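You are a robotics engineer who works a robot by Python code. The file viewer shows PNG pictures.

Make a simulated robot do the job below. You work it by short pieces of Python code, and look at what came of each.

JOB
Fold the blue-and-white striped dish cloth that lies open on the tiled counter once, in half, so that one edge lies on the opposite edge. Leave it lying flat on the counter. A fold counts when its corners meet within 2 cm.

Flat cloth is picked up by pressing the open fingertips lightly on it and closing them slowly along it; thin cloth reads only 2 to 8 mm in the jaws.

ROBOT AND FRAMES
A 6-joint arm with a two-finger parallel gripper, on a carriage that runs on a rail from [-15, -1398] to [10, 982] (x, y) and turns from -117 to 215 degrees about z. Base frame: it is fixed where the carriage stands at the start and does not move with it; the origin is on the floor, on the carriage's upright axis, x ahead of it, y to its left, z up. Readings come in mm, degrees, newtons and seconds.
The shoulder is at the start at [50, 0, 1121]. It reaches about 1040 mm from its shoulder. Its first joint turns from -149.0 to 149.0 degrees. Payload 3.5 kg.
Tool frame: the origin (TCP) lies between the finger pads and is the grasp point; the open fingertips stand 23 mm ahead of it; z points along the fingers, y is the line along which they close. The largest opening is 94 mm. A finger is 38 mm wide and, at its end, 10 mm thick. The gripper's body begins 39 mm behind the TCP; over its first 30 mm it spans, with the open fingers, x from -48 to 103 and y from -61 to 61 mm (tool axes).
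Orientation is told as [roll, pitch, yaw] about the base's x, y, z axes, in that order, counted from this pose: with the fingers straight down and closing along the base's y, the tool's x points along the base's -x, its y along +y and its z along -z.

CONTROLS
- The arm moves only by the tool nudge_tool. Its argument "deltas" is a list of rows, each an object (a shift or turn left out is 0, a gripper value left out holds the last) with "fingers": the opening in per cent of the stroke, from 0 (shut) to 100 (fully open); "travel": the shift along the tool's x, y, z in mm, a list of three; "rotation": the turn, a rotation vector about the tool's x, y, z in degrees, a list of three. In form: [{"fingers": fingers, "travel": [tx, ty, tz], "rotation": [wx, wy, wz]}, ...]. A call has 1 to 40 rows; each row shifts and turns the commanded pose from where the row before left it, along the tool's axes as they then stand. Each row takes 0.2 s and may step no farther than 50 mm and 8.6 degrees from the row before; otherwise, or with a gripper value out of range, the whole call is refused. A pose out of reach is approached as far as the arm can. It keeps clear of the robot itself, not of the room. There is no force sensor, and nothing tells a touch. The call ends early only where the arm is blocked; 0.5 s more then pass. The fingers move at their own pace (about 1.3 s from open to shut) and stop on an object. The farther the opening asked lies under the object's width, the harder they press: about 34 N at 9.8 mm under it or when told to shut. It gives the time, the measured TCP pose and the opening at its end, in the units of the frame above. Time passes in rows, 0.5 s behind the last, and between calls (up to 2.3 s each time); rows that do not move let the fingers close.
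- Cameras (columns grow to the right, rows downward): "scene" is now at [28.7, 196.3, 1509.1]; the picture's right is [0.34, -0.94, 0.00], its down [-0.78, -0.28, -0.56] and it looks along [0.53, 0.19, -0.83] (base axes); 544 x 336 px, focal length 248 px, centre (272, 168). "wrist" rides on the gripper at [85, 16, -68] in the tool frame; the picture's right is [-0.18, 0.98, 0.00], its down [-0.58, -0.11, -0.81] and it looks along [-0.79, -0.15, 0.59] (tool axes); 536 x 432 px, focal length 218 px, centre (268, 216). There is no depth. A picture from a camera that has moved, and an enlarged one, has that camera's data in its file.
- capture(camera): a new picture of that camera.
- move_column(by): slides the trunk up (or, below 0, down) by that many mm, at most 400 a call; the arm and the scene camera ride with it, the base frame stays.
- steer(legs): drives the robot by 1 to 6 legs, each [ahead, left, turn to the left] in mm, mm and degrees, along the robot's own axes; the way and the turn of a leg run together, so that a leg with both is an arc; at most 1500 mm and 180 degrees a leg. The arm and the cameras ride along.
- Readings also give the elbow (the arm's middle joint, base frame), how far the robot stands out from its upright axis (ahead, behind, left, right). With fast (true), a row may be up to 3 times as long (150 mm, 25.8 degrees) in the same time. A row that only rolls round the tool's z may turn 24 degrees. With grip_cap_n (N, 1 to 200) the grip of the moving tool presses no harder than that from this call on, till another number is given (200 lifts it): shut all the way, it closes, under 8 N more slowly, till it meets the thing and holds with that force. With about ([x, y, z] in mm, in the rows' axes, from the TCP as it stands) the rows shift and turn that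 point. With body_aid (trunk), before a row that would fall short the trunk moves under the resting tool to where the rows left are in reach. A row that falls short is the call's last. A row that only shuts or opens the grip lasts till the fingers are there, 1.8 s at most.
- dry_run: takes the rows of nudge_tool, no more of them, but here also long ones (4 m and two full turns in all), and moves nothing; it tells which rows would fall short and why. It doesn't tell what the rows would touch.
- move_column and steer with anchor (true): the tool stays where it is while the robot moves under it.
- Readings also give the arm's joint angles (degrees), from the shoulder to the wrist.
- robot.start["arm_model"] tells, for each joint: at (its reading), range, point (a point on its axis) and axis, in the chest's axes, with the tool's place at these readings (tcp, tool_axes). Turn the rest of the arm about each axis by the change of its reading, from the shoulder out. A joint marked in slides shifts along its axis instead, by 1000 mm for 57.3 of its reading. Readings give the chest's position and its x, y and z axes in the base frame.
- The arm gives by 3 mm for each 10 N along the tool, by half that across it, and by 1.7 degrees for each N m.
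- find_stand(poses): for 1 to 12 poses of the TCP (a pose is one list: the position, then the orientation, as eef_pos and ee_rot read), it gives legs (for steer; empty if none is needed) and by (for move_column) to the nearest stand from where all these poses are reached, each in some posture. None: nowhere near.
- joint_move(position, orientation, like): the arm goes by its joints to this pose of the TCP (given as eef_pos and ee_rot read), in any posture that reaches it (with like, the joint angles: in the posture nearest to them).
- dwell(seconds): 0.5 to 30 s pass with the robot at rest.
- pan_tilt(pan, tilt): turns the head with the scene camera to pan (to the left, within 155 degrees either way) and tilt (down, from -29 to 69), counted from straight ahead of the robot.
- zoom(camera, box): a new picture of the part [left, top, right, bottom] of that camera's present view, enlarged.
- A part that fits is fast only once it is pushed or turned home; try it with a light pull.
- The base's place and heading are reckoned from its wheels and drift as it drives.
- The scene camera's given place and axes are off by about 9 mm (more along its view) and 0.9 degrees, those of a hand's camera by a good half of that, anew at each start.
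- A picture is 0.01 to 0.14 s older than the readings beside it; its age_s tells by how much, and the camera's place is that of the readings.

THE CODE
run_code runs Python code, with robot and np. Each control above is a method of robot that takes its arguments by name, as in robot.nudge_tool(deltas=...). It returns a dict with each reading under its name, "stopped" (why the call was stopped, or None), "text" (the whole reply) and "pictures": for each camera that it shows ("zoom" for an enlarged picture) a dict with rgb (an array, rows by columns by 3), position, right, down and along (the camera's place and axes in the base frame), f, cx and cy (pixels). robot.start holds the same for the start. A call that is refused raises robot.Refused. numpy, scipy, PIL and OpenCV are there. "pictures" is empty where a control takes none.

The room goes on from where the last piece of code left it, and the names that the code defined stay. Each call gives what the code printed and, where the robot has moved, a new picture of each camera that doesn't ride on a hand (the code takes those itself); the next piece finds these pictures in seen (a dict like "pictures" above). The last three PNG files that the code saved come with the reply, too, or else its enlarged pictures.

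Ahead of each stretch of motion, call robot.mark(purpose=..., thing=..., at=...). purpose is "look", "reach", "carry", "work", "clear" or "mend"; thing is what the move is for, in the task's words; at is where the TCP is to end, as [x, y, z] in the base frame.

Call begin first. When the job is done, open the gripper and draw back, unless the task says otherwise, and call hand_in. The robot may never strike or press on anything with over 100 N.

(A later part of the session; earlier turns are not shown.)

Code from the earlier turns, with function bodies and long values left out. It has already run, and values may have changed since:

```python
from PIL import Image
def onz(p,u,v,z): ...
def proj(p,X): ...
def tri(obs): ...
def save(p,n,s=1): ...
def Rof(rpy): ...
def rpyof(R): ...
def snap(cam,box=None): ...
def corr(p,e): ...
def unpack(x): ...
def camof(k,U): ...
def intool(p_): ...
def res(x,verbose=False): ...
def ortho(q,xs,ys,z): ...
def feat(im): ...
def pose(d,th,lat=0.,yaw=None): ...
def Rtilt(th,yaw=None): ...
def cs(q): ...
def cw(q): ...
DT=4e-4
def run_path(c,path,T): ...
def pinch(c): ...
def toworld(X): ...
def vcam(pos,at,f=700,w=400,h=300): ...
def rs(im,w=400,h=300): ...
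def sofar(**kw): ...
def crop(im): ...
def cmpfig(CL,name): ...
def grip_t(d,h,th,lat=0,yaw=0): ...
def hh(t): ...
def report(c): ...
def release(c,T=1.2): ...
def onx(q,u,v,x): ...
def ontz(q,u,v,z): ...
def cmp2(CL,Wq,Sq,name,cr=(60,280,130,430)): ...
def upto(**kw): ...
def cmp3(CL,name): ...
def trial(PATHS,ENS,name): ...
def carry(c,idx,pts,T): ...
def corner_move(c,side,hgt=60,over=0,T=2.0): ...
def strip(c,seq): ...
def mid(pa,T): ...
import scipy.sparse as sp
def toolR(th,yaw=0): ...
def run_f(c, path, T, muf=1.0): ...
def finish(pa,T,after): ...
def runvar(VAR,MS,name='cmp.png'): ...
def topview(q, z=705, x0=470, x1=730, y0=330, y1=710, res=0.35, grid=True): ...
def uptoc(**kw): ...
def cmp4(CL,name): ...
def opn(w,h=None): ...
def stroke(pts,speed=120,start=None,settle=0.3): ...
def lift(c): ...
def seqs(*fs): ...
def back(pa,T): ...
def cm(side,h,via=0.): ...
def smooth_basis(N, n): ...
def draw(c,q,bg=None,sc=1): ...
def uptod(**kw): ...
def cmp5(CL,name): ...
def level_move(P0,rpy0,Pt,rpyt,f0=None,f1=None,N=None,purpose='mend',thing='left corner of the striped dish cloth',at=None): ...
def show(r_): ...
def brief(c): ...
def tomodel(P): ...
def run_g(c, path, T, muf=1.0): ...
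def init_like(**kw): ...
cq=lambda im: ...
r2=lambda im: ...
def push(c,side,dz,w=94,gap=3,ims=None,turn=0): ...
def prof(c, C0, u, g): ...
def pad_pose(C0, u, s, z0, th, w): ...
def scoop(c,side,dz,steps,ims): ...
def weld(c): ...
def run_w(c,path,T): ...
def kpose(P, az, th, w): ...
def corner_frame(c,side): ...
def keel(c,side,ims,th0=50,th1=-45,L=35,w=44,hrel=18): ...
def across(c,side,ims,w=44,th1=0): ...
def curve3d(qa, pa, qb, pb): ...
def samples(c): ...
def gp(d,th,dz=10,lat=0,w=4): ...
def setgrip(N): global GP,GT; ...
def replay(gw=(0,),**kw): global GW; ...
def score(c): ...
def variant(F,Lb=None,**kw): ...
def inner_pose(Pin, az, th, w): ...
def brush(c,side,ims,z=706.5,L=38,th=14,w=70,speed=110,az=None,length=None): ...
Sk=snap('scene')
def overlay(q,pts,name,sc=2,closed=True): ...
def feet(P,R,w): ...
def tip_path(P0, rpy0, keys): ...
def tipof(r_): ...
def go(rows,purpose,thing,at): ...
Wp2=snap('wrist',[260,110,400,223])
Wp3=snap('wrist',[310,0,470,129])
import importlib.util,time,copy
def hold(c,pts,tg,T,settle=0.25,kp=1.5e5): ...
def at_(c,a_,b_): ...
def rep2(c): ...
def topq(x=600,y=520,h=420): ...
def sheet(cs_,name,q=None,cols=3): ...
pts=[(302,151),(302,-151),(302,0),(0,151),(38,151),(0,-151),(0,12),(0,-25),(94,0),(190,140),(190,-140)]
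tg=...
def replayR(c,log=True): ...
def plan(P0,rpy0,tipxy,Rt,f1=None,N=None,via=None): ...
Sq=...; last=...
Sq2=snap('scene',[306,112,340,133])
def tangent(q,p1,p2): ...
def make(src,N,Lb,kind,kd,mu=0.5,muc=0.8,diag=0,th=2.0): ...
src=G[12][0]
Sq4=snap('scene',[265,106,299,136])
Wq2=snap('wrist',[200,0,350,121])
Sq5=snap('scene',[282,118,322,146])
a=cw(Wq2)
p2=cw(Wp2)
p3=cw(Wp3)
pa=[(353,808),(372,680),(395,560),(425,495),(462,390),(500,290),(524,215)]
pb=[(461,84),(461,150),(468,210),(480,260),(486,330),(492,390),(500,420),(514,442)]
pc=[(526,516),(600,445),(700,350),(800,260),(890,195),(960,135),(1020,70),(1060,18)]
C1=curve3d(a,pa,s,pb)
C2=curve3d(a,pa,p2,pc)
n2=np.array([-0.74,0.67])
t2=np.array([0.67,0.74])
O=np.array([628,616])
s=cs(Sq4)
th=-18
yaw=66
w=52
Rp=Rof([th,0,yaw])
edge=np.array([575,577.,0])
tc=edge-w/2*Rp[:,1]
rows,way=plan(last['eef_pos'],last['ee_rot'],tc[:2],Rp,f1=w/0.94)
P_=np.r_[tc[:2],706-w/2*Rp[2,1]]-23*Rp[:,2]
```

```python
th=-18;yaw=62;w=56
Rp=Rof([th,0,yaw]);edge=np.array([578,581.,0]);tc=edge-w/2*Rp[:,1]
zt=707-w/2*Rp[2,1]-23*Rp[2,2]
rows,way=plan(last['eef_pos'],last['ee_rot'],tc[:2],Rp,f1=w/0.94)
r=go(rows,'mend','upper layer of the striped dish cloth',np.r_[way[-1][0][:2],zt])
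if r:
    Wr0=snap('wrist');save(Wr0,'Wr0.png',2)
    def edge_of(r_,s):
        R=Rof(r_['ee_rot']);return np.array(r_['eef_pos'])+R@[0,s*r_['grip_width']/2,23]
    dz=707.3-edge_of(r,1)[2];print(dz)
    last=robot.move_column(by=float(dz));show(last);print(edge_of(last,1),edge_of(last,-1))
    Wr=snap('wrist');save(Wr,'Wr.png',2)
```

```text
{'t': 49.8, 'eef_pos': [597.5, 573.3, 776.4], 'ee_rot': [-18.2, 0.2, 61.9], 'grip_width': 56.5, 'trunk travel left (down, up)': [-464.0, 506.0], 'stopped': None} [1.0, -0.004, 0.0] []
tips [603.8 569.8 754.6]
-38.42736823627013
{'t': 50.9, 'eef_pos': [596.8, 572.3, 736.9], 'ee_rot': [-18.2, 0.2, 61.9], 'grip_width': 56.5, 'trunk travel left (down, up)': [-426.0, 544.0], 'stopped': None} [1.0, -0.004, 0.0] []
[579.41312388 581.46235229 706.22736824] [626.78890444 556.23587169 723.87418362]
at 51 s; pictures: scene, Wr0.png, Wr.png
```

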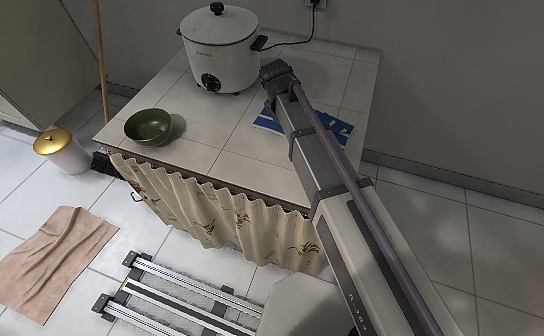

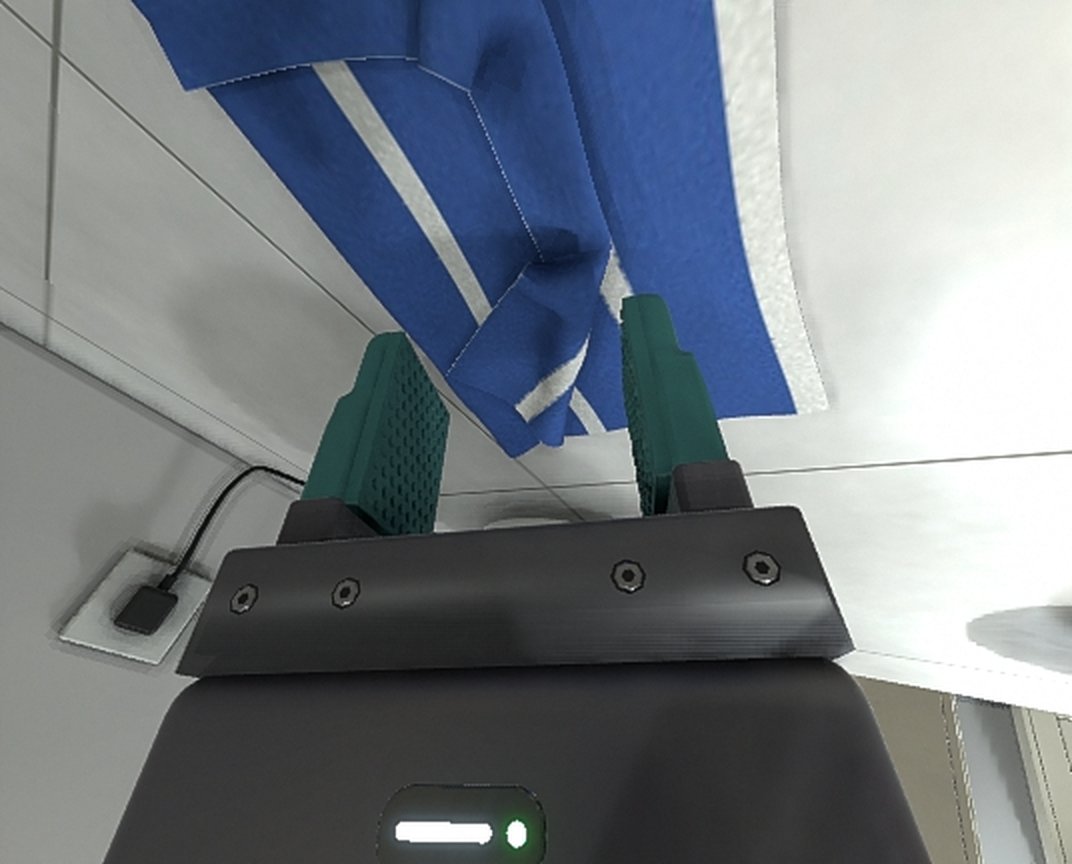

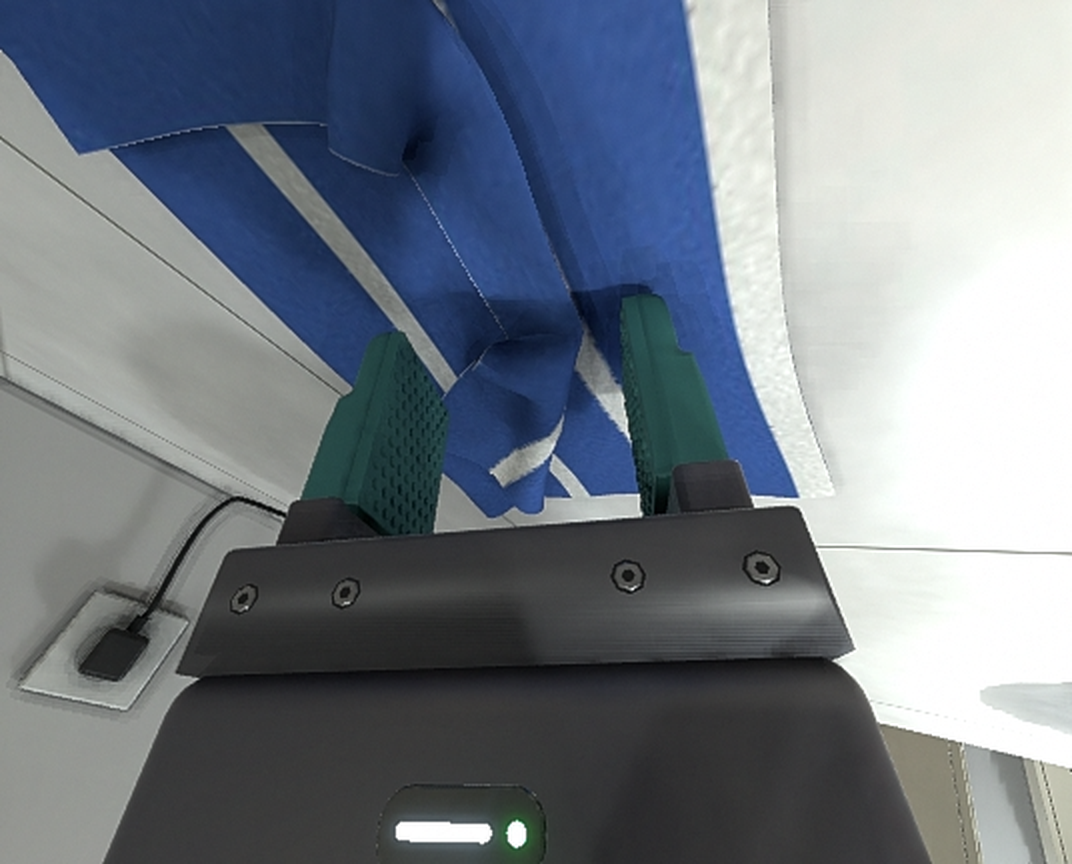

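```python
T0=tipof(last);R_=Rof(last['ee_rot']);d_=np.array([np.cos(np.radians(-10)),np.sin(np.radians(-10))])
keys=[(*(T0[:2]+d_*s),R_,None) for s in (8,17,26,35,42)]
rows,way=tip_path(np.array(last['eef_pos']),last['ee_rot'],keys)
r=go(rows,'mend','upper layer of the striped dish cloth',way[-1][0])
if r:
    last=r;print(edge_of(last,1))
    Ws=snap('wrist');save(Ws,'Ws.png',2)
    Ws1=snap('wrist',[150,130,330,275]);save(Ws1,'Ws1.png',2)
    Image.fromarray(topview(cw(Ws),z=706,x0=530,x1=770,y0=440,y1=700,res=0.28)).save('tv.png')
    Ss=snap('scene',[245,80,365,154])
```

```text
{'t': 52.2, 'eef_pos': [637.8, 565.8, 738.2], 'ee_rot': [-18.1, 0.3, 61.9], 'grip_width': 56.5, 'trunk travel left (down, up)': [-426.0, 544.0], 'stopped': None} [1.0, -0.004, 0.0] []
tips [644.  562.3 716.3]
[620.3407961  574.94048858 707.56194902]
at 52 s; pictures: scene, Ws.png, Ws1.png, tv.png
```

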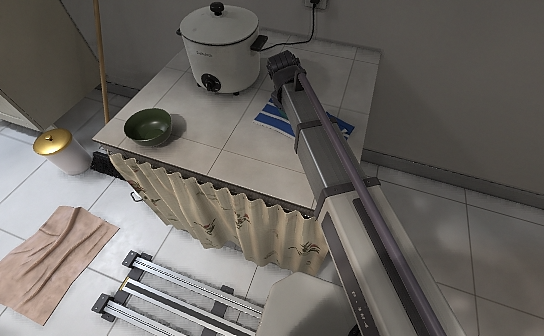

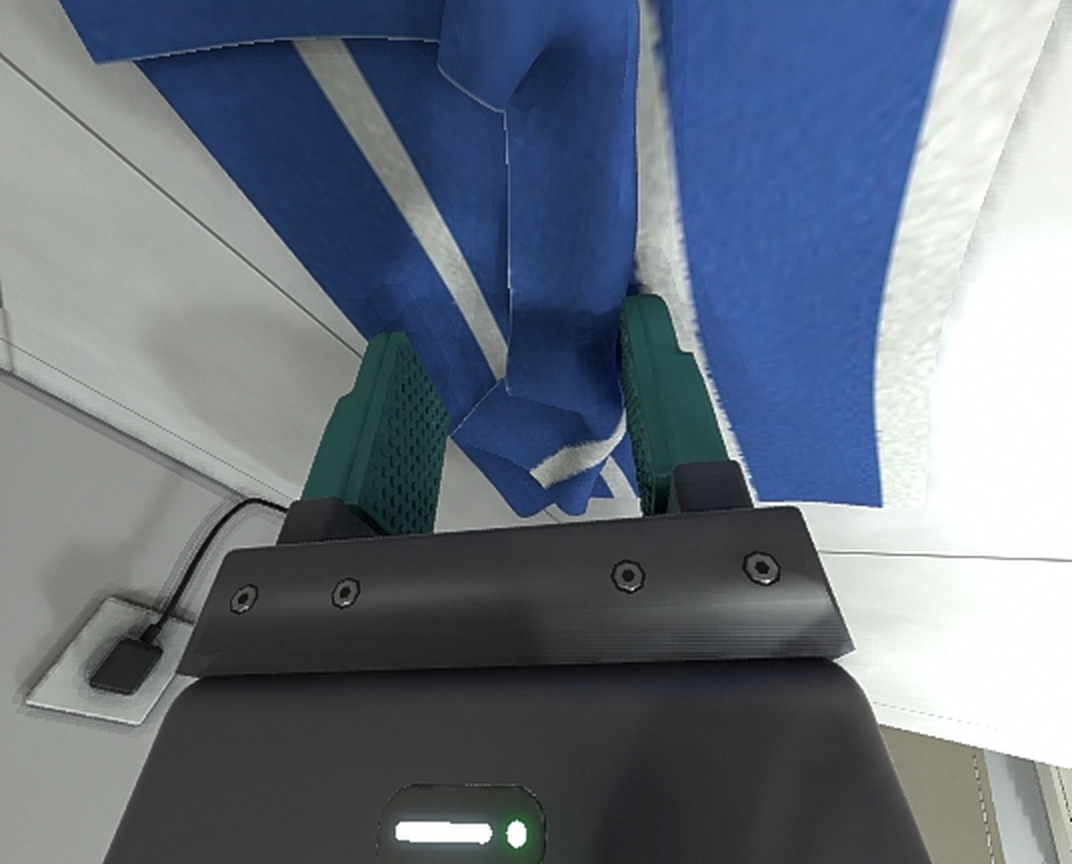

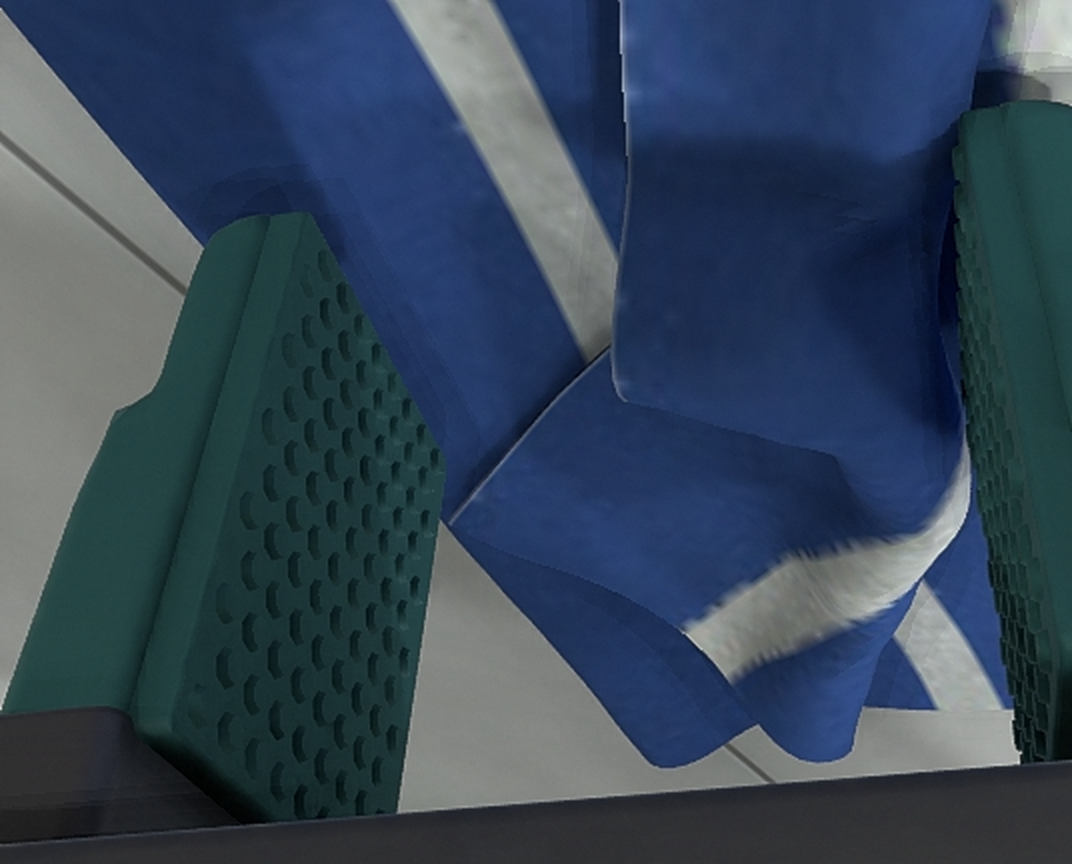

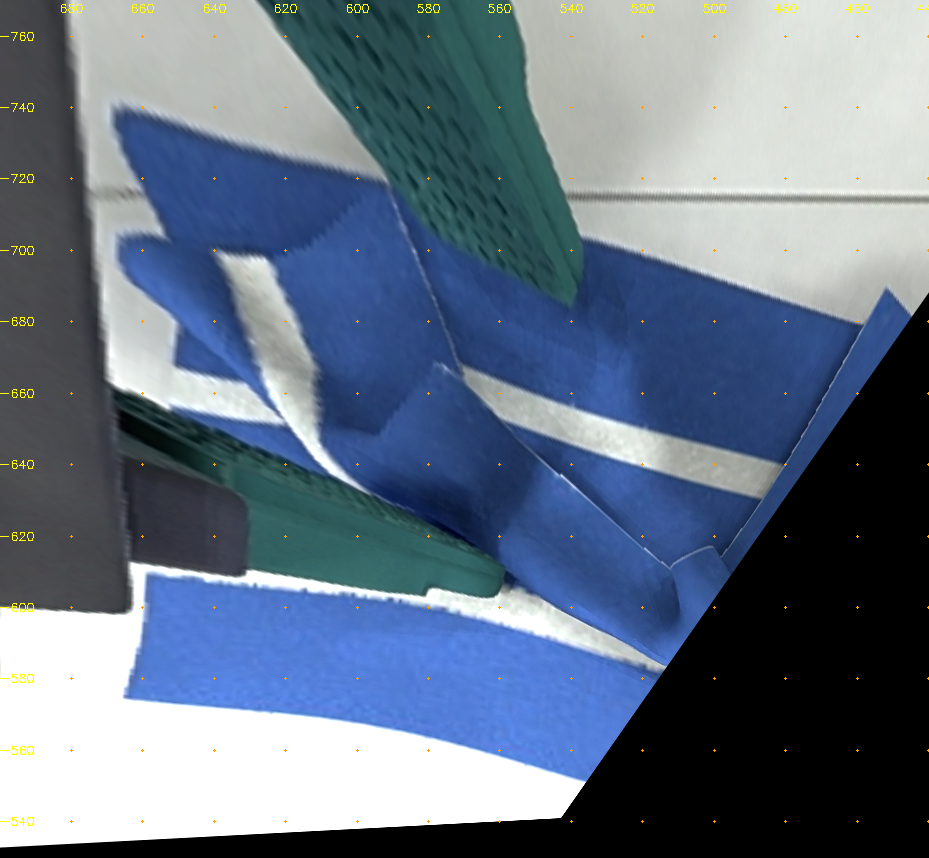

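```python
a=cw(Wr0);b=cw(Wr);s=cs(Sq2)
tp,e=tri([(a,187/2,91/2),(b,80/2,155/2),(s,550/2,270/2)]);print('tipR before',tp.round(1),np.round(e,2))
print(tri([(a,187/2,91/2),(s,550/2,270/2)]),tri([(b,80/2,155/2),(s,550/2,270/2)]))
print('stripe x edge',tri([(a,313/2,66/2),(b,227/2,126/2),(s,195/2,588/2)]))
for nm,q,p1,p2 in [('Wr0',a,(207,90),(300,225)),('Wr',b,(110,150),(230,275)),('scene',s,(350,235),(510,305)),('Ws',cw(Ws),(133,62),(250,200))]:
    n,d=tangent(q,p1,p2);print(nm,n.round(3),[round(float((d-n[1]*462-n[2]*z)/n[0]),1) for z in (707,711,715)])
for z in (711,713,715,717): print(z,onz(cw(Ws),98/2,63/2,z).round(1))
Ws2=snap('wrist',[10,0,130,97]);save(Ws2,'Ws2.png',2)
Ws3=snap('wrist',[180,20,340,149]);save(Ws3,'Ws3.png',2)
```

```text
tipR before [671.7 463.2 714. ] [0.49 0.48 0.33]
(array([673.20656511, 462.94288314, 712.40490333]), [0.03921574060366373, 0.039215740603520385]) (array([671.55349289, 463.0705207 , 714.3734723 ]), [0.31770818633034675, 0.31770818633010334])
stripe x edge (array([619.77356288, 487.46260767, 714.83835427]), [4.017039636704285, 0.29678005970147875, 4.308526860557521])
Wr0 [ 0.565 -0.255  0.785] [671.1, 665.5, 660.0]
Wr [ 0.45  -0.164  0.878] [672.1, 664.3, 656.5]
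scene [-0.689  0.17  -0.704] [671.3, 667.2, 663.2]
Ws [ 0.549 -0.162  0.82 ] [678.8, 672.8, 666.9]
711 [681.4 455.3 711. ]
713 [678.5 456.5 713. ]
715 [675.7 457.8 715. ]
717 [672.8 459.  717. ]
at 52 s; pictures: Ws2.png, Ws3.png
```

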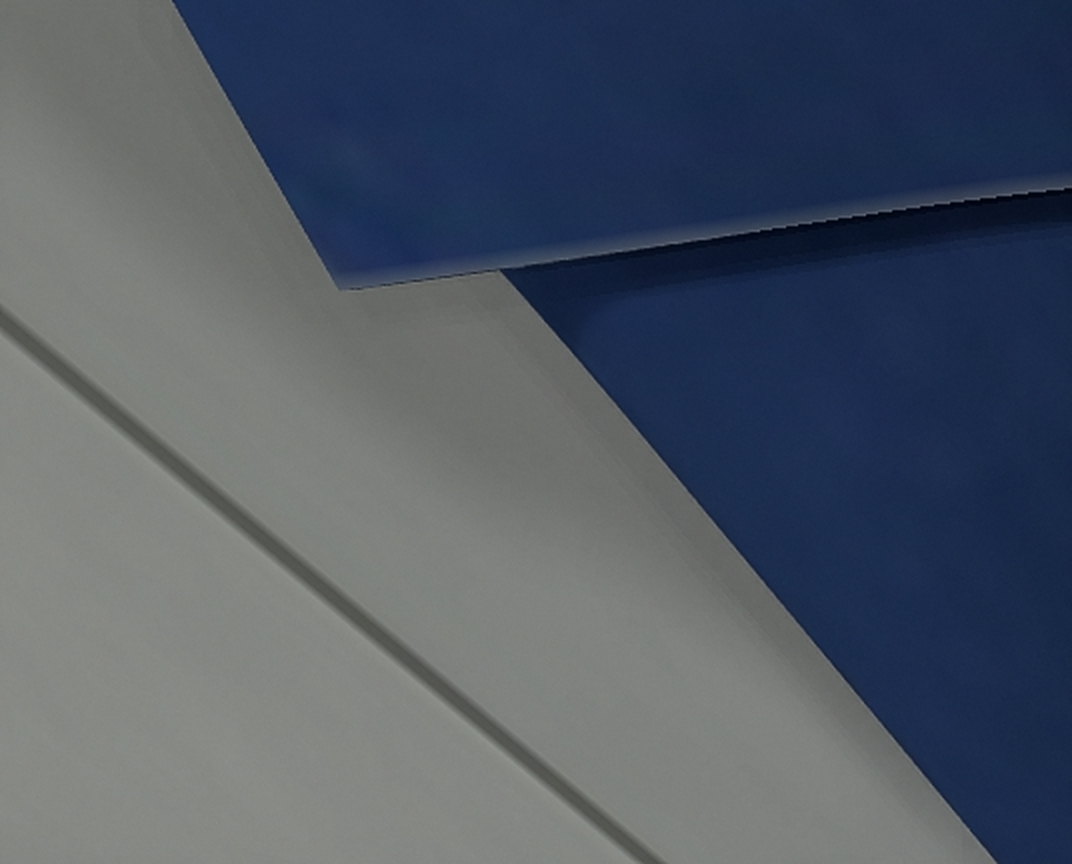

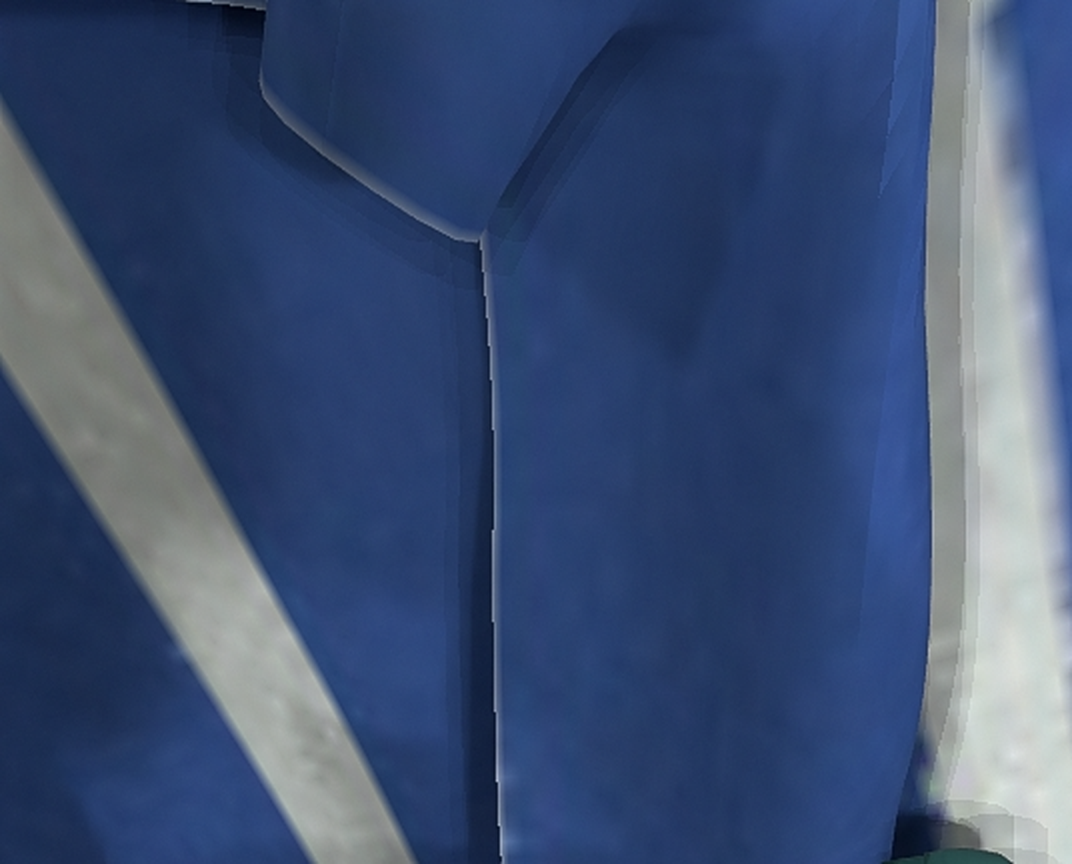

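```python
T0=tipof(last);R_=Rof(last['ee_rot']);d_=np.array([np.cos(np.radians(160)),np.sin(np.radians(160))])
keys=[(*(T0[:2]+d_*s),R_,None) for s in (7,15)]
rows,way=tip_path(np.array(last['eef_pos']),last['ee_rot'],keys)
r=go(rows,'mend','upper layer of the striped dish cloth',way[-1][0]+[0,0,38])
if r:
    Wt0=snap('wrist');save(Wt0,'Wt0.png',2)
    last=robot.move_column(by=38);show(last)
    Wt=snap('wrist');save(Wt,'Wt.png',2)
    Image.fromarray(topview(cw(Wt),z=708,x0=530,x1=770,y0=440,y1=700,res=0.28)).save('tv.png')
```

```text
{'t': 53.4, 'eef_pos': [623.8, 570.5, 736.3], 'ee_rot': [-18.2, 0.2, 61.9], 'grip_width': 56.5, 'trunk travel left (down, up)': [-426.0, 544.0], 'stopped': None} [1.0, -0.004, 0.0] []
tips [630.1 567.  714.5]
{'t': 54.5, 'eef_pos': [623.4, 570.9, 776.1], 'ee_rot': [-18.1, 0.2, 61.9], 'grip_width': 56.5, 'trunk travel left (down, up)': [-464.0, 506.0], 'stopped': None} [1.0, -0.004, 0.0] []
at 55 s; pictures: scene, Wt0.png, Wt.png, tv.png
```

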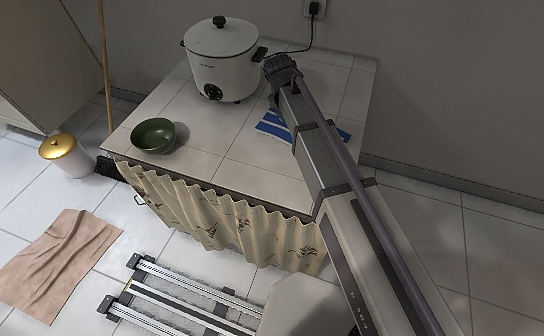

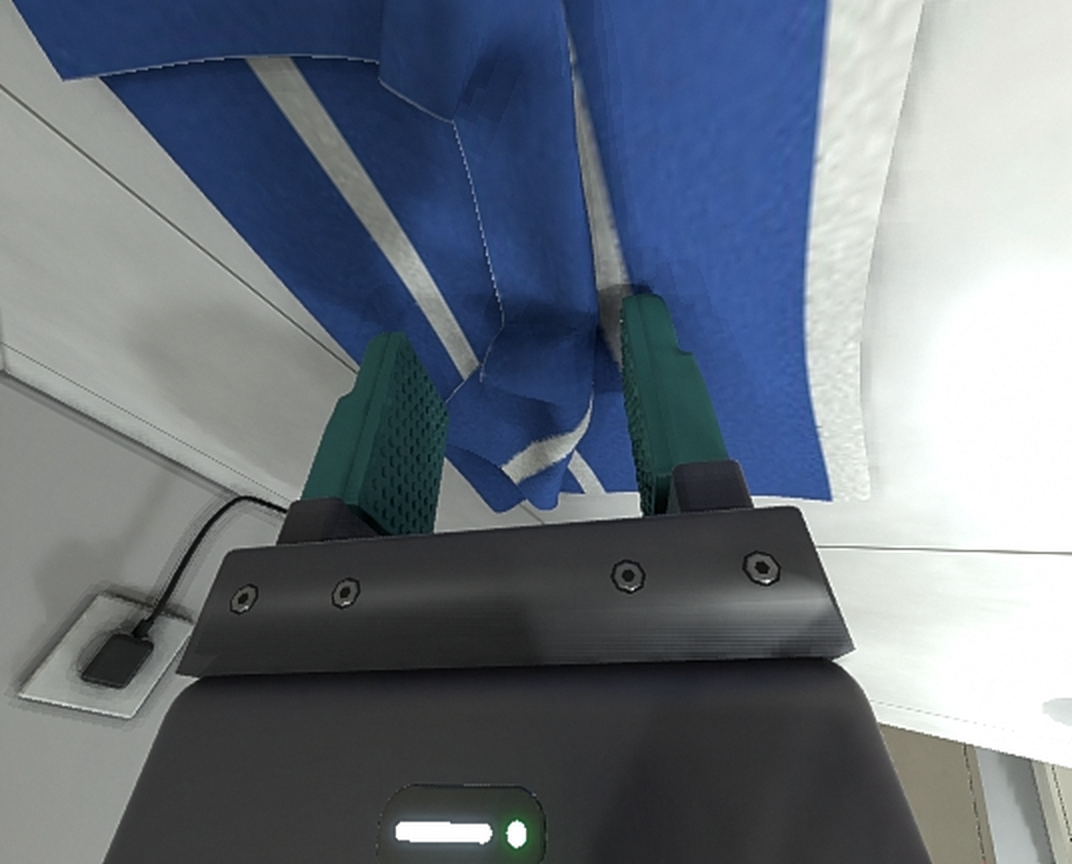

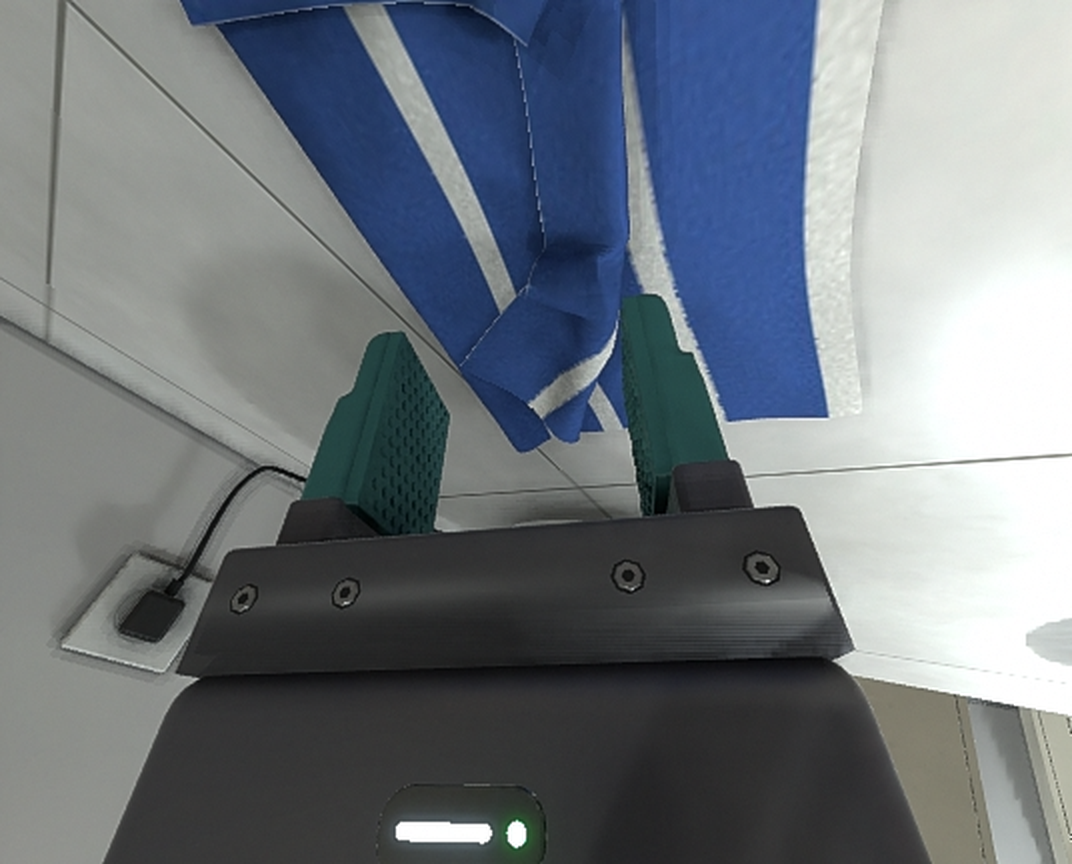

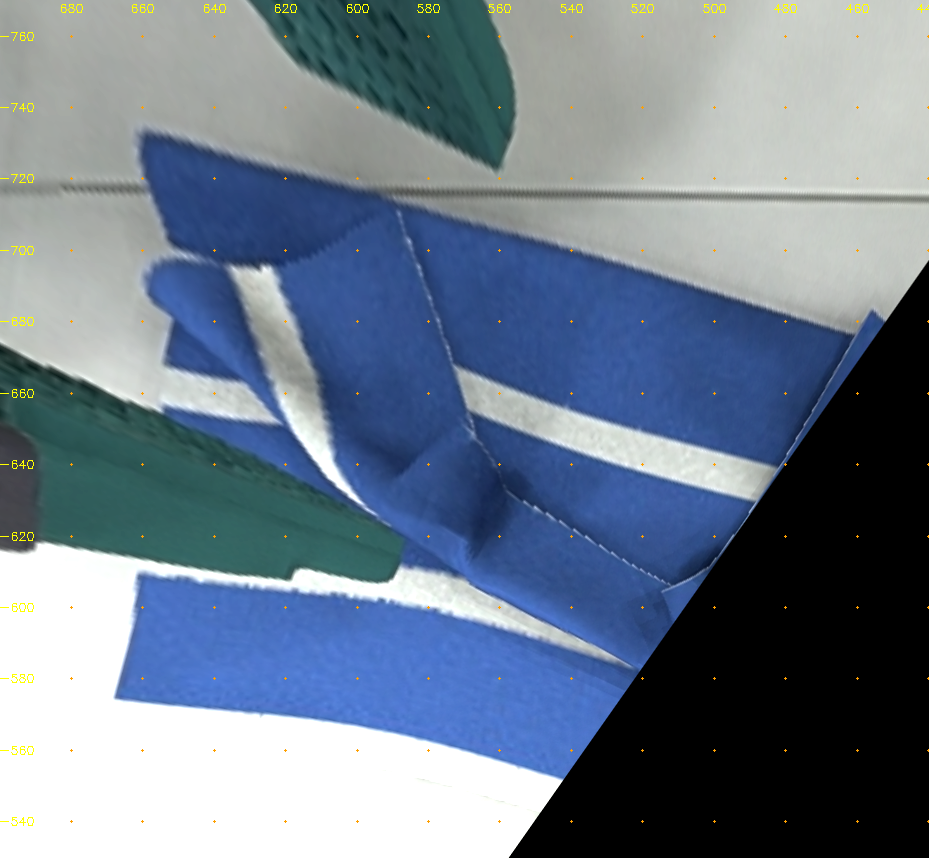

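```python
pts2=[(302,151),(302,-151),(302,0),(0,151),(38,151),(0,-151),(0,45),(0,-5),(94,0),(94,140),(190,140),(190,-140),(190,0),(94,-140)]
tg2=[(562,669,700.7),(499,372,700.7),(535,520,700.7),(706,587,714),(692,622,709),(677,457,714),(630,557,705),(607,512,705),(640,512,703),(697,643,704),(672,645,700.7),(611,378,700.7),(646,508,700.7),(597,381,703)]
t=time.time();H2={}
for key in [(21,12,'h',4e4,0.45,1.1,2),(21,14,'h',4e4,0.45,1.1,2),(25,12,'h',4e4,0.45,1.1,2)]:
    c=make(src,*key);hold(c,pts,tg,0.1,0.2);hold(c,pts2,tg2,0.7,0.3);release(c,1.0);H2[key]=c
    X=toworld(c.x).reshape(c.N,c.N,3);print(key,rep2(c),'loop',X[c.N//3:2*c.N//3,c.N//2,2].max().round(1),round(time.time()-t))
sheet(list(H2.values()),'mod.png',q=topq(620,520,420),cols=3)
```

```text
(21, 12, 'h', 40000.0, 0.45, 1.1, 2) tipL [707. 593. 707.] tipR [662. 448. 716.] NL [560. 677. 700.] NR [499. 381. 700.] mid [601. 520. 704.] up94 [647. 544. 702.] xmax 723 top 723 loop 713.9 12
(21, 14, 'h', 40000.0, 0.45, 1.1, 2) tipL [706. 605. 706.] tipR [661. 442. 716.] NL [561. 677. 700.] NR [499. 382. 700.] mid [598. 527. 729.] up94 [647. 544. 702.] xmax 723 top 729 loop 714.0 23
(25, 12, 'h', 40000.0, 0.45, 1.1, 2) tipL [715. 594. 703.] tipR [668. 441. 713.] NL [560. 677. 700.] NR [499. 381. 700.] mid [615. 518. 704.] up94 [646. 544. 702.] xmax 721 top 725 loop 712.5 39
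at 55 s; pictures: mod.png
```

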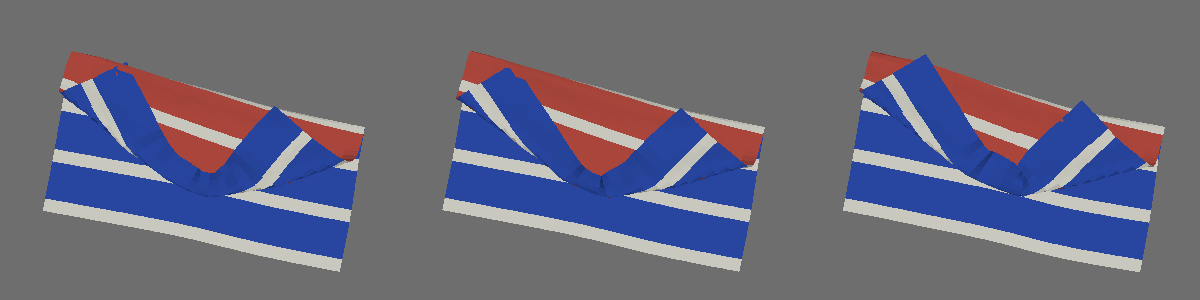

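```python
M=H2[(25,12,'h',4e4,0.45,1.1,2)]
print([at_(M,u,151) for u in (0,25,38,50,62,75,88,100)],[at_(M,u,125) for u in (25,38,50,62,75)])
def offs(c):
    # along-thread mismatch: where the flat upper layer would end, against the near corners
    o=[]
    for v in (145,0,-145):
        a_=at_(c,105,v);b_=at_(c,302-105,v);o.append((a_-b_)[:2].round(0).tolist())
    return o
def P1(c,p0,yaw0,path,w0=34):
    c.anc=np.zeros((samples(c).shape[0],3))
    run_g(c,[[*p0,735,0,0,yaw0,w0],[*p0,708,0,0,yaw0,w0]],0.2)
    run_g(c,[[*p0,708,0,0,yaw0,w0],[*p0,708,0,0,yaw0,6]],0.5)
    n=weld(c);run_w(c,[[*p0,708,0,0,yaw0,6]]+[list(p_)+[6] for p_ in path],1.3);c1=copy.deepcopy(c)
    print('  held',n,offs(c),rep2(c));c.anc[:]=0;e=list(path[-1])
    run_g(c,[e+[6],e+[26]],0.25);e2=list(e);e2[2]+=35;run_g(c,[e+[26],e2+[26]],0.3);release(c,1.0)
    print('  free',offs(c),rep2(c));return c1,c
t=time.time();O1={}
print(offs(M))
for nm,path in [('keep',[(655,647,722,-20,0,47),(625,652,722,-20,0,47),(605,655,716,-16,0,47),(605,655,716,-16,0,47)]),
                ('band',[(655,647,722,-20,0,55),(625,652,722,-20,0,65),(605,655,716,-16,0,72),(605,655,716,-16,0,72)])]:
    print(nm);O1[nm]=P1(copy.deepcopy(M),(680,644),47,path);print(round(time.time()-t))
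sheet([c for v in O1.values() for c in v],'mod.png',q=topq(620,520,420),cols=2)
```

```text
[array([715., 594., 703.]), array([702., 615., 707.]), array([695., 626., 706.]), array([688., 636., 709.]), array([683., 645., 714.]), array([675., 655., 717.]), array([680., 659., 706.]), array([691., 656., 702.])] [array([680., 601., 704.]), array([673., 612., 706.]), array([667., 621., 711.]), array([661., 631., 715.]), array([659., 639., 705.])]
[[30.0, -4.0], [12.0, 1.0], [3.0, 5.0]]
keep
  held 19 [[-27.0, 2.0], [8.0, 3.0], [3.0, 3.0]] tipL [654. 644. 707.] tipR [665. 432. 715.] NL [554. 678. 700.] NR [499. 381. 700.] mid [606. 513. 704.] up94 [632. 546. 702.] xmax 688 top 729
  free [[-9.0, 2.0], [1.0, 1.0], [5.0, -1.0]] tipL [664. 642. 705.] tipR [658. 424. 714.] NL [554. 678. 700.] NR [499. 381. 700.] mid [604. 509. 704.] up94 [626. 543. 702.] xmax 692 top 724
26
band
  held 19 [[-20.0, 2.0], [8.0, 3.0], [3.0, 3.0]] tipL [657. 645. 713.] tipR [665. 432. 715.] NL [551. 678. 700.] NR [499. 381. 700.] mid [607. 513. 704.] up94 [634. 545. 702.] xmax 686 top 729
  free [[1.0, 1.0], [2.0, 2.0], [4.0, 0.0]] tipL [669. 643. 705.] tipR [657. 425. 713.] NL [551. 678. 700.] NR [499. 381. 700.] mid [602. 509. 704.] up94 [628. 544. 702.] xmax 700 top 725
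48
at 55 s; pictures: mod.png
```

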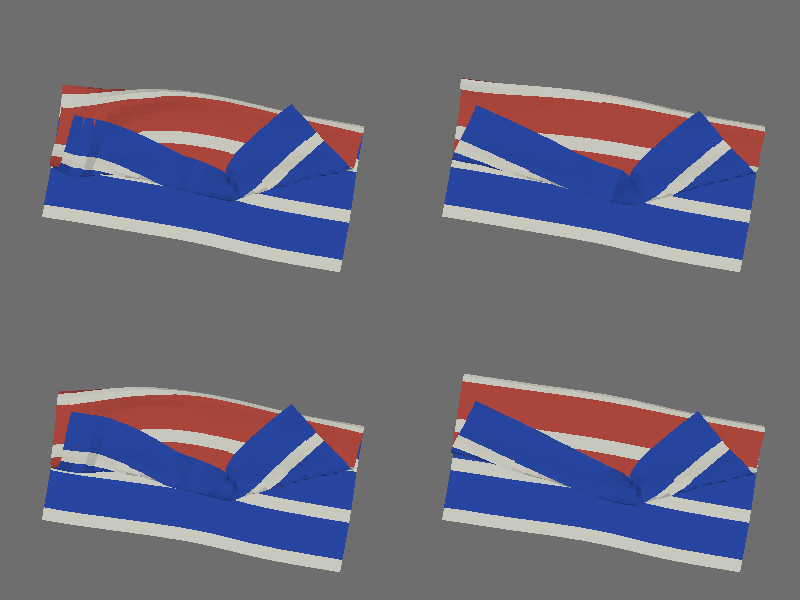

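```python
def carry(c,side,keys,T=2.0,rel=1.2,shots=None):
    # keys: corner positions (x,y,z), with elevation/azimuth of the tip's direction; first key is filled from the cloth
    v=151 if side=='L' else -151;sg=-np.sign(v)
    P=[(0.001,v+sg*.001),(7,v+sg*.001),(0.001,v+sg*7),(5,v+sg*5)]
    W=sp.csr_matrix(c.bary(P));X0=toworld(W@c.x);C0=X0[0];b=C0-X0[3];b/=np.linalg.norm(b)
    def fr(b,az):
        h=np.array([-np.sin(az),np.cos(az),0]);h-=b*(h@b);h/=np.linalg.norm(h);return np.c_[b,h,np.cross(b,h)]
    az0=np.arctan2(b[1],b[0]);L=(X0-C0)@fr(b,az0)
    K=np.array([[*C0,np.degrees(np.arcsin(b[2])),np.degrees(az0)]]+[list(k) for k in keys],float)
    WT=W.T.tocsr();n=int(T/DT);out=[]
    for k in range(n):
        if k%5==0:
            s=(k+1)/n*(len(K)-1);i=min(int(s),len(K)-2);p_=K[i]+(K[i+1]-K[i])*(s-i);el,az=np.radians(p_[3:5])
            bb=np.array([np.cos(el)*np.cos(az),np.cos(el)*np.sin(az),np.sin(el)]);t_=tomodel(p_[:3]+L@fr(bb,az).T)
        c.step(DT,ext=lambda z: WT@(1e5*(t_-W@z.x)))
        if shots and (k+1)%(n//shots)==0: out.append(copy.deepcopy(c))
    release(c,rel);return out+[c]
def errs(c): return 'L %s R %s mid %s'%((at_(c,0,151)-at_(c,302,151)),(at_(c,0,-151)-at_(c,302,-151)),(at_(c,0,0)-at_(c,302,0)))
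t=time.time();O2={}
for nm,c0 in [('afterP1',O1['band'][1]),('direct',M)]:
    c=copy.deepcopy(c0);C=at_(c,0,-151);N_=at_(c,302,-151)
    keys=[(*(C+(N_-C)*s)[:2],z,el,az) for s,z,el,az in [(0,750,45,15),(0.3,775,60,20),(0.6,770,95,30),(0.85,740,125,35),(1,715,135,35),(1,712,135,35)]]
    O2[nm]=carry(c,'R',keys,2.0,1.5,2);print(nm,errs(c),offs(c),round(time.time()-t))
sheet([c for v in O2.values() for c in v],'mod.png',q=topq(620,520,420),cols=3)
```

```text
afterP1 L [2. 0. 2.] R [2. 2. 2.] mid [0. 0. 2.] [[1.0, 0.0], [1.0, 0.0], [2.0, 0.0]] 20
direct L [113. -82.   4.] R [ 3. 16.  2.] mid [17. 12.  3.] [[28.0, -4.0], [13.0, 0.0], [2.0, 2.0]] 38
at 55 s; pictures: mod.png
```

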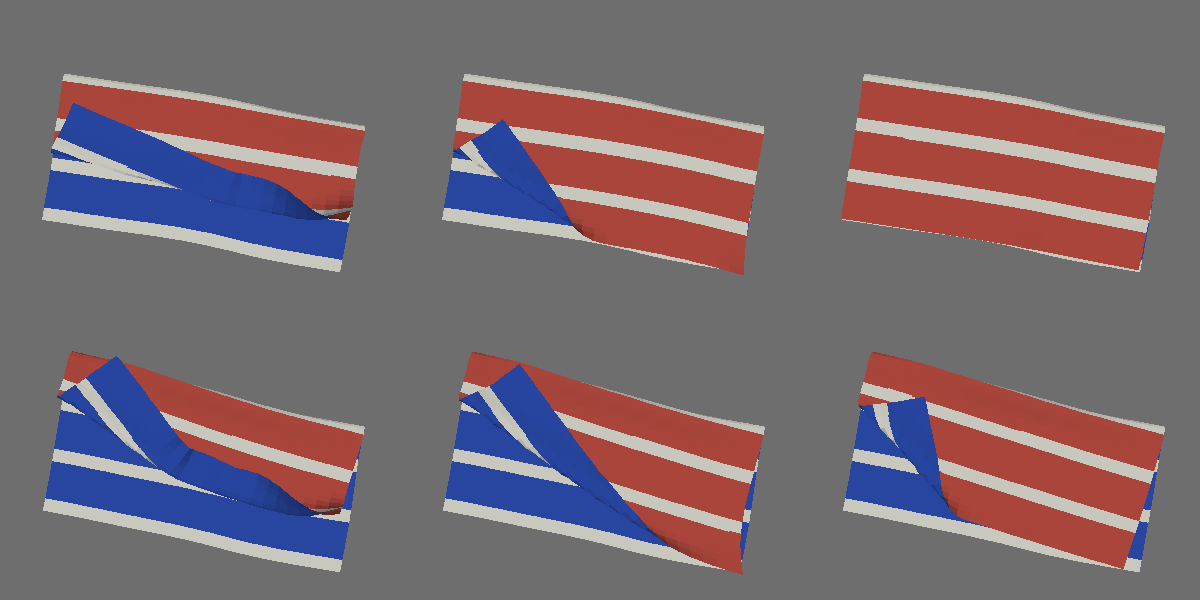

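```python
s=cs(Sk)
print('handle',[onz(s,533/2,100/2,z).round(0) for z in (840,880,920)],'feet',onz(s,473/2,205/2,700).round(0),onz(s,402/2,189/2,700).round(0))
a=cw(Wt0);b=cw(Wt)
print('mouth',tri([(a,553/2,508/2),(b,573/2,442/2)]),'stripe end',tri([(a,502/2,466/2),(b,527/2,404/2)]),tri([(a,518/2,484/2),(b,542/2,419/2)]),'NL',tri([(a,870/2,499/2),(b,862/2,415/2)]))
rows,way=plan(last['eef_pos'],last['ee_rot'],(678,641),Rof([0,0,48]),f1=36)
r=go(rows,'mend','left side of the striped dish cloth',[678,641,731])
if r:
    last=r
    Wu=snap('wrist');save(Wu,'Wu.png',2)
    Wu1=snap('wrist',[170,80,370,241]);save(Wu1,'Wu1.png',2)
    Su=snap('scene',[245,90,365,164]); save(Su,'Su.png',2)
```

```text
handle [array([805., 714., 840.]), array([741., 690., 880.]), array([676., 666., 920.])] feet [669. 784. 700.] [666. 928. 700.]
mouth (array([684.66964831, 653.61665558, 712.60441876]), [0.821460663136952, 0.8214606631369725]) stripe end (array([700.76637274, 628.00601939, 703.28186865]), [0.5646687437183031, 0.5646687437180861]) (array([692.59739689, 634.55072803, 710.07496588]), [0.6324568809602754, 0.6324568809600467]) NL (array([565.00195119, 683.93255855, 696.39210259]), [0.6415163731871517, 0.6415163731871524])
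{'t': 55.9, 'eef_pos': [679.4, 641.3, 766.3], 'ee_rot': [0.2, -0.3, 48.3], 'grip_width': 34.2, 'trunk travel left (down, up)': [-464.0, 506.0], 'stopped': None} [1.0, -0.004, 0.0] []
tips [679.4 641.4 743.3]
at 56 s; pictures: scene, Wu.png, Wu1.png, Su.png
```

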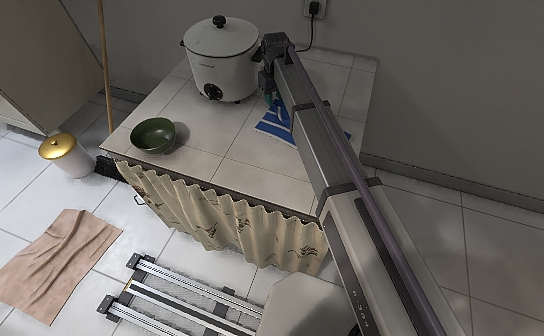

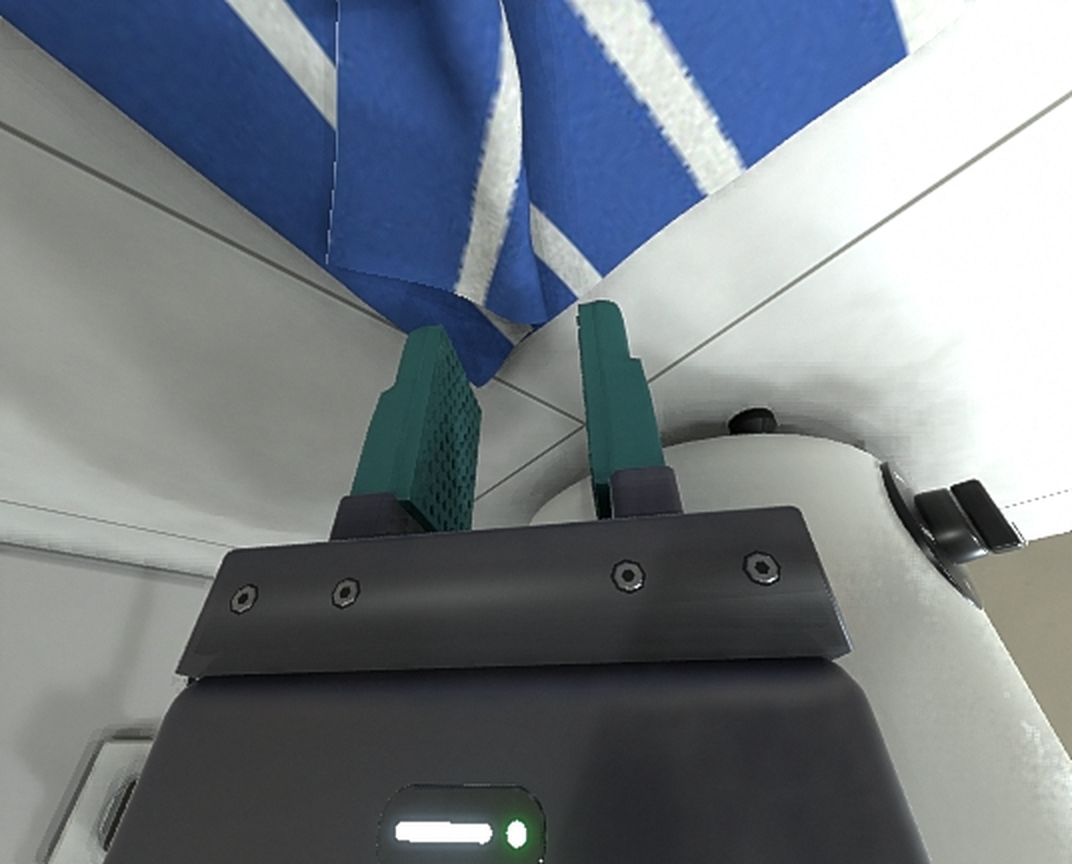

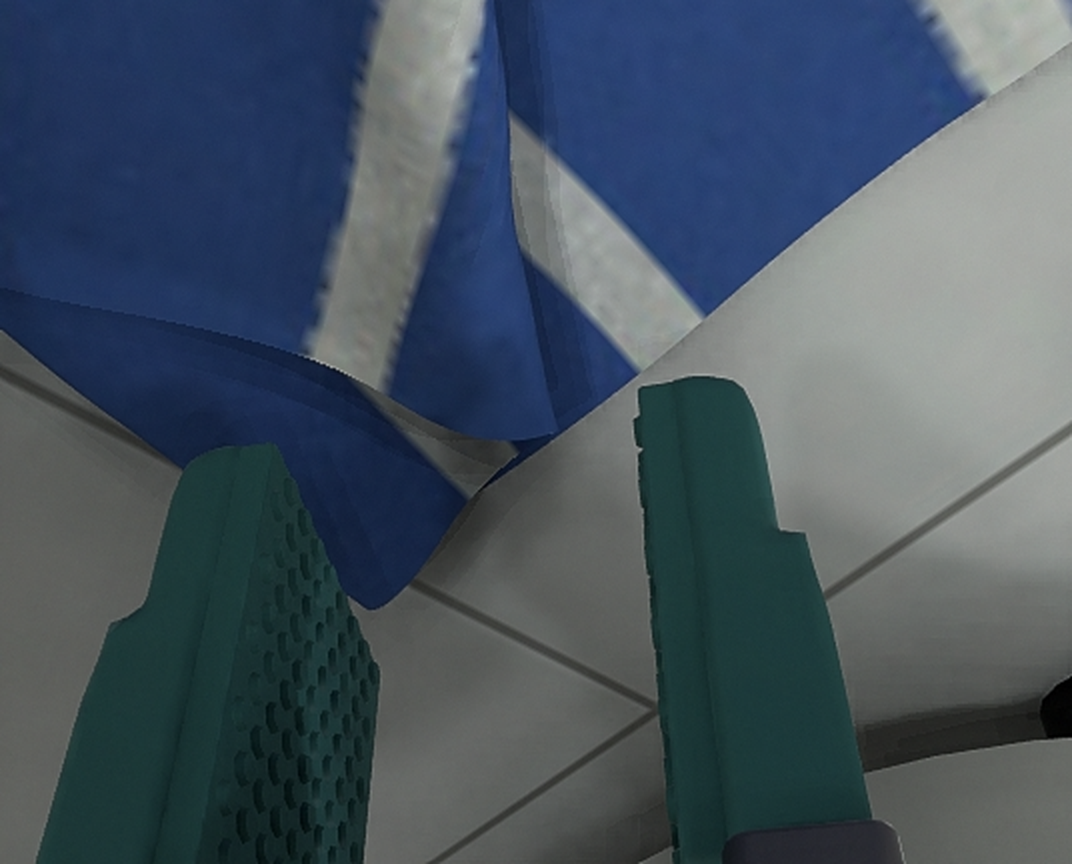

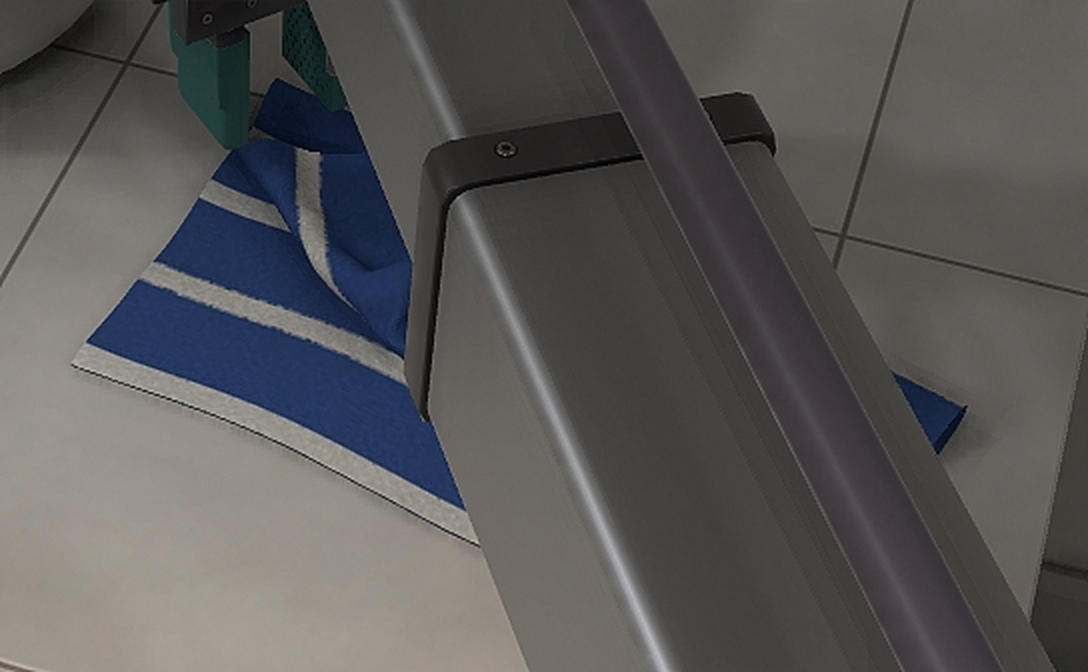

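```python
S0=dict(robot.start['pictures']['scene']);S0['cam']='scene'
uv=proj(cs(S0),[760,710,860]);print(uv)
def crop(q,u,v,r=30,sc=9):
    u0=int(u-r);v0=max(0,int(v-r));im=Image.fromarray(q['rgb'][v0:v0+2*r,u0:u0+2*r]).resize((2*r*sc,2*r*sc),Image.BICUBIC);return np.clip(np.array(im)*1.8,0,255).astype(np.uint8),u0,v0
i1,u1,v1=crop(S0,*uv);i2,u2,v2=crop(Sk,260,52);print(u1,v1,u2,v2)
Image.fromarray(np.hstack([i1,i2])).save('h.png')
b=cw(Wu1);s=cs(Su)
print('stripe ends',tri([(b,306/2,356/2),(s,320/2,153/2)]),tri([(b,384/2,392/2),(s,296/2,148/2)]))
pa=[(306,356),(325,280),(345,180),(362,80),(378,5)];pb=[(320,153),(321,190),(325,230),(328,265),(335,288),(350,305)]
C1=curve3d(b,pa,s,pb)
pa=[(384,392),(405,320),(430,230),(455,130),(478,50)];pb=[(296,148),(297,190),(299,225),(305,250),(315,270)]
C2=curve3d(b,pa,s,pb)
pa=[(420,418),(460,434),(500,441),(535,439),(554,433)];pb=[(296,148),(280,140),(262,138),(245,145),(232,153)]
C3=curve3d(b,pa,s,pb)
P_=np.array(last['eef_pos']);R_=Rof(last['ee_rot'])
for C_ in (C1,C2,C3): print(np.c_[((C_[:,:3]-P_)@R_)[:,:2],C_[:,2:]].round(1))
overlay(b,feet(np.r_[P_[:2],731],R_,34.2),'ov.png')
print('NL',onz(s,71/2,365/2,701))
```

```text
[210.52510115  83.21994497]
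180 53 230 22
stripe ends (array([690.20270307, 621.14125491, 711.43409384]), [0.9210517128262811, 0.9210517128261686]) (array([688.11777151, 630.77806414, 712.82124813]), [0.6495751176744868, 0.6495751176747088])
[[ -4.3 -28.9 692.    0. ]
 [  8.1 -21.8 694.2   0. ]
 [ 21.9 -14.5 696.8   0. ]
 [ 32.6  -9.4 696.4   0. ]
 [ 40.5  -5.1 698.6   0. ]]
[[ -2.2 -15.9 705.8   0. ]
 [  7.8 -10.5 705.6   0. ]
 [ 18.6  -4.5 705.2   0. ]
 [ 29.    0.8 704.2   0. ]
 [ 38.2   5.4 707.8   0. ]]
[[  1.   -9.8 716.3   0. ]
 [  1.3  -4.4 720.8   0. ]
 [  2.2   0.7 724.4   0. ]
 [  4.1   5.2 727.2   0. ]
 [  7.    7.8 730.1   0. ]]
NL [562.09679661 677.44027062 701.        ]
at 56 s; pictures: h.png, ov.png
```

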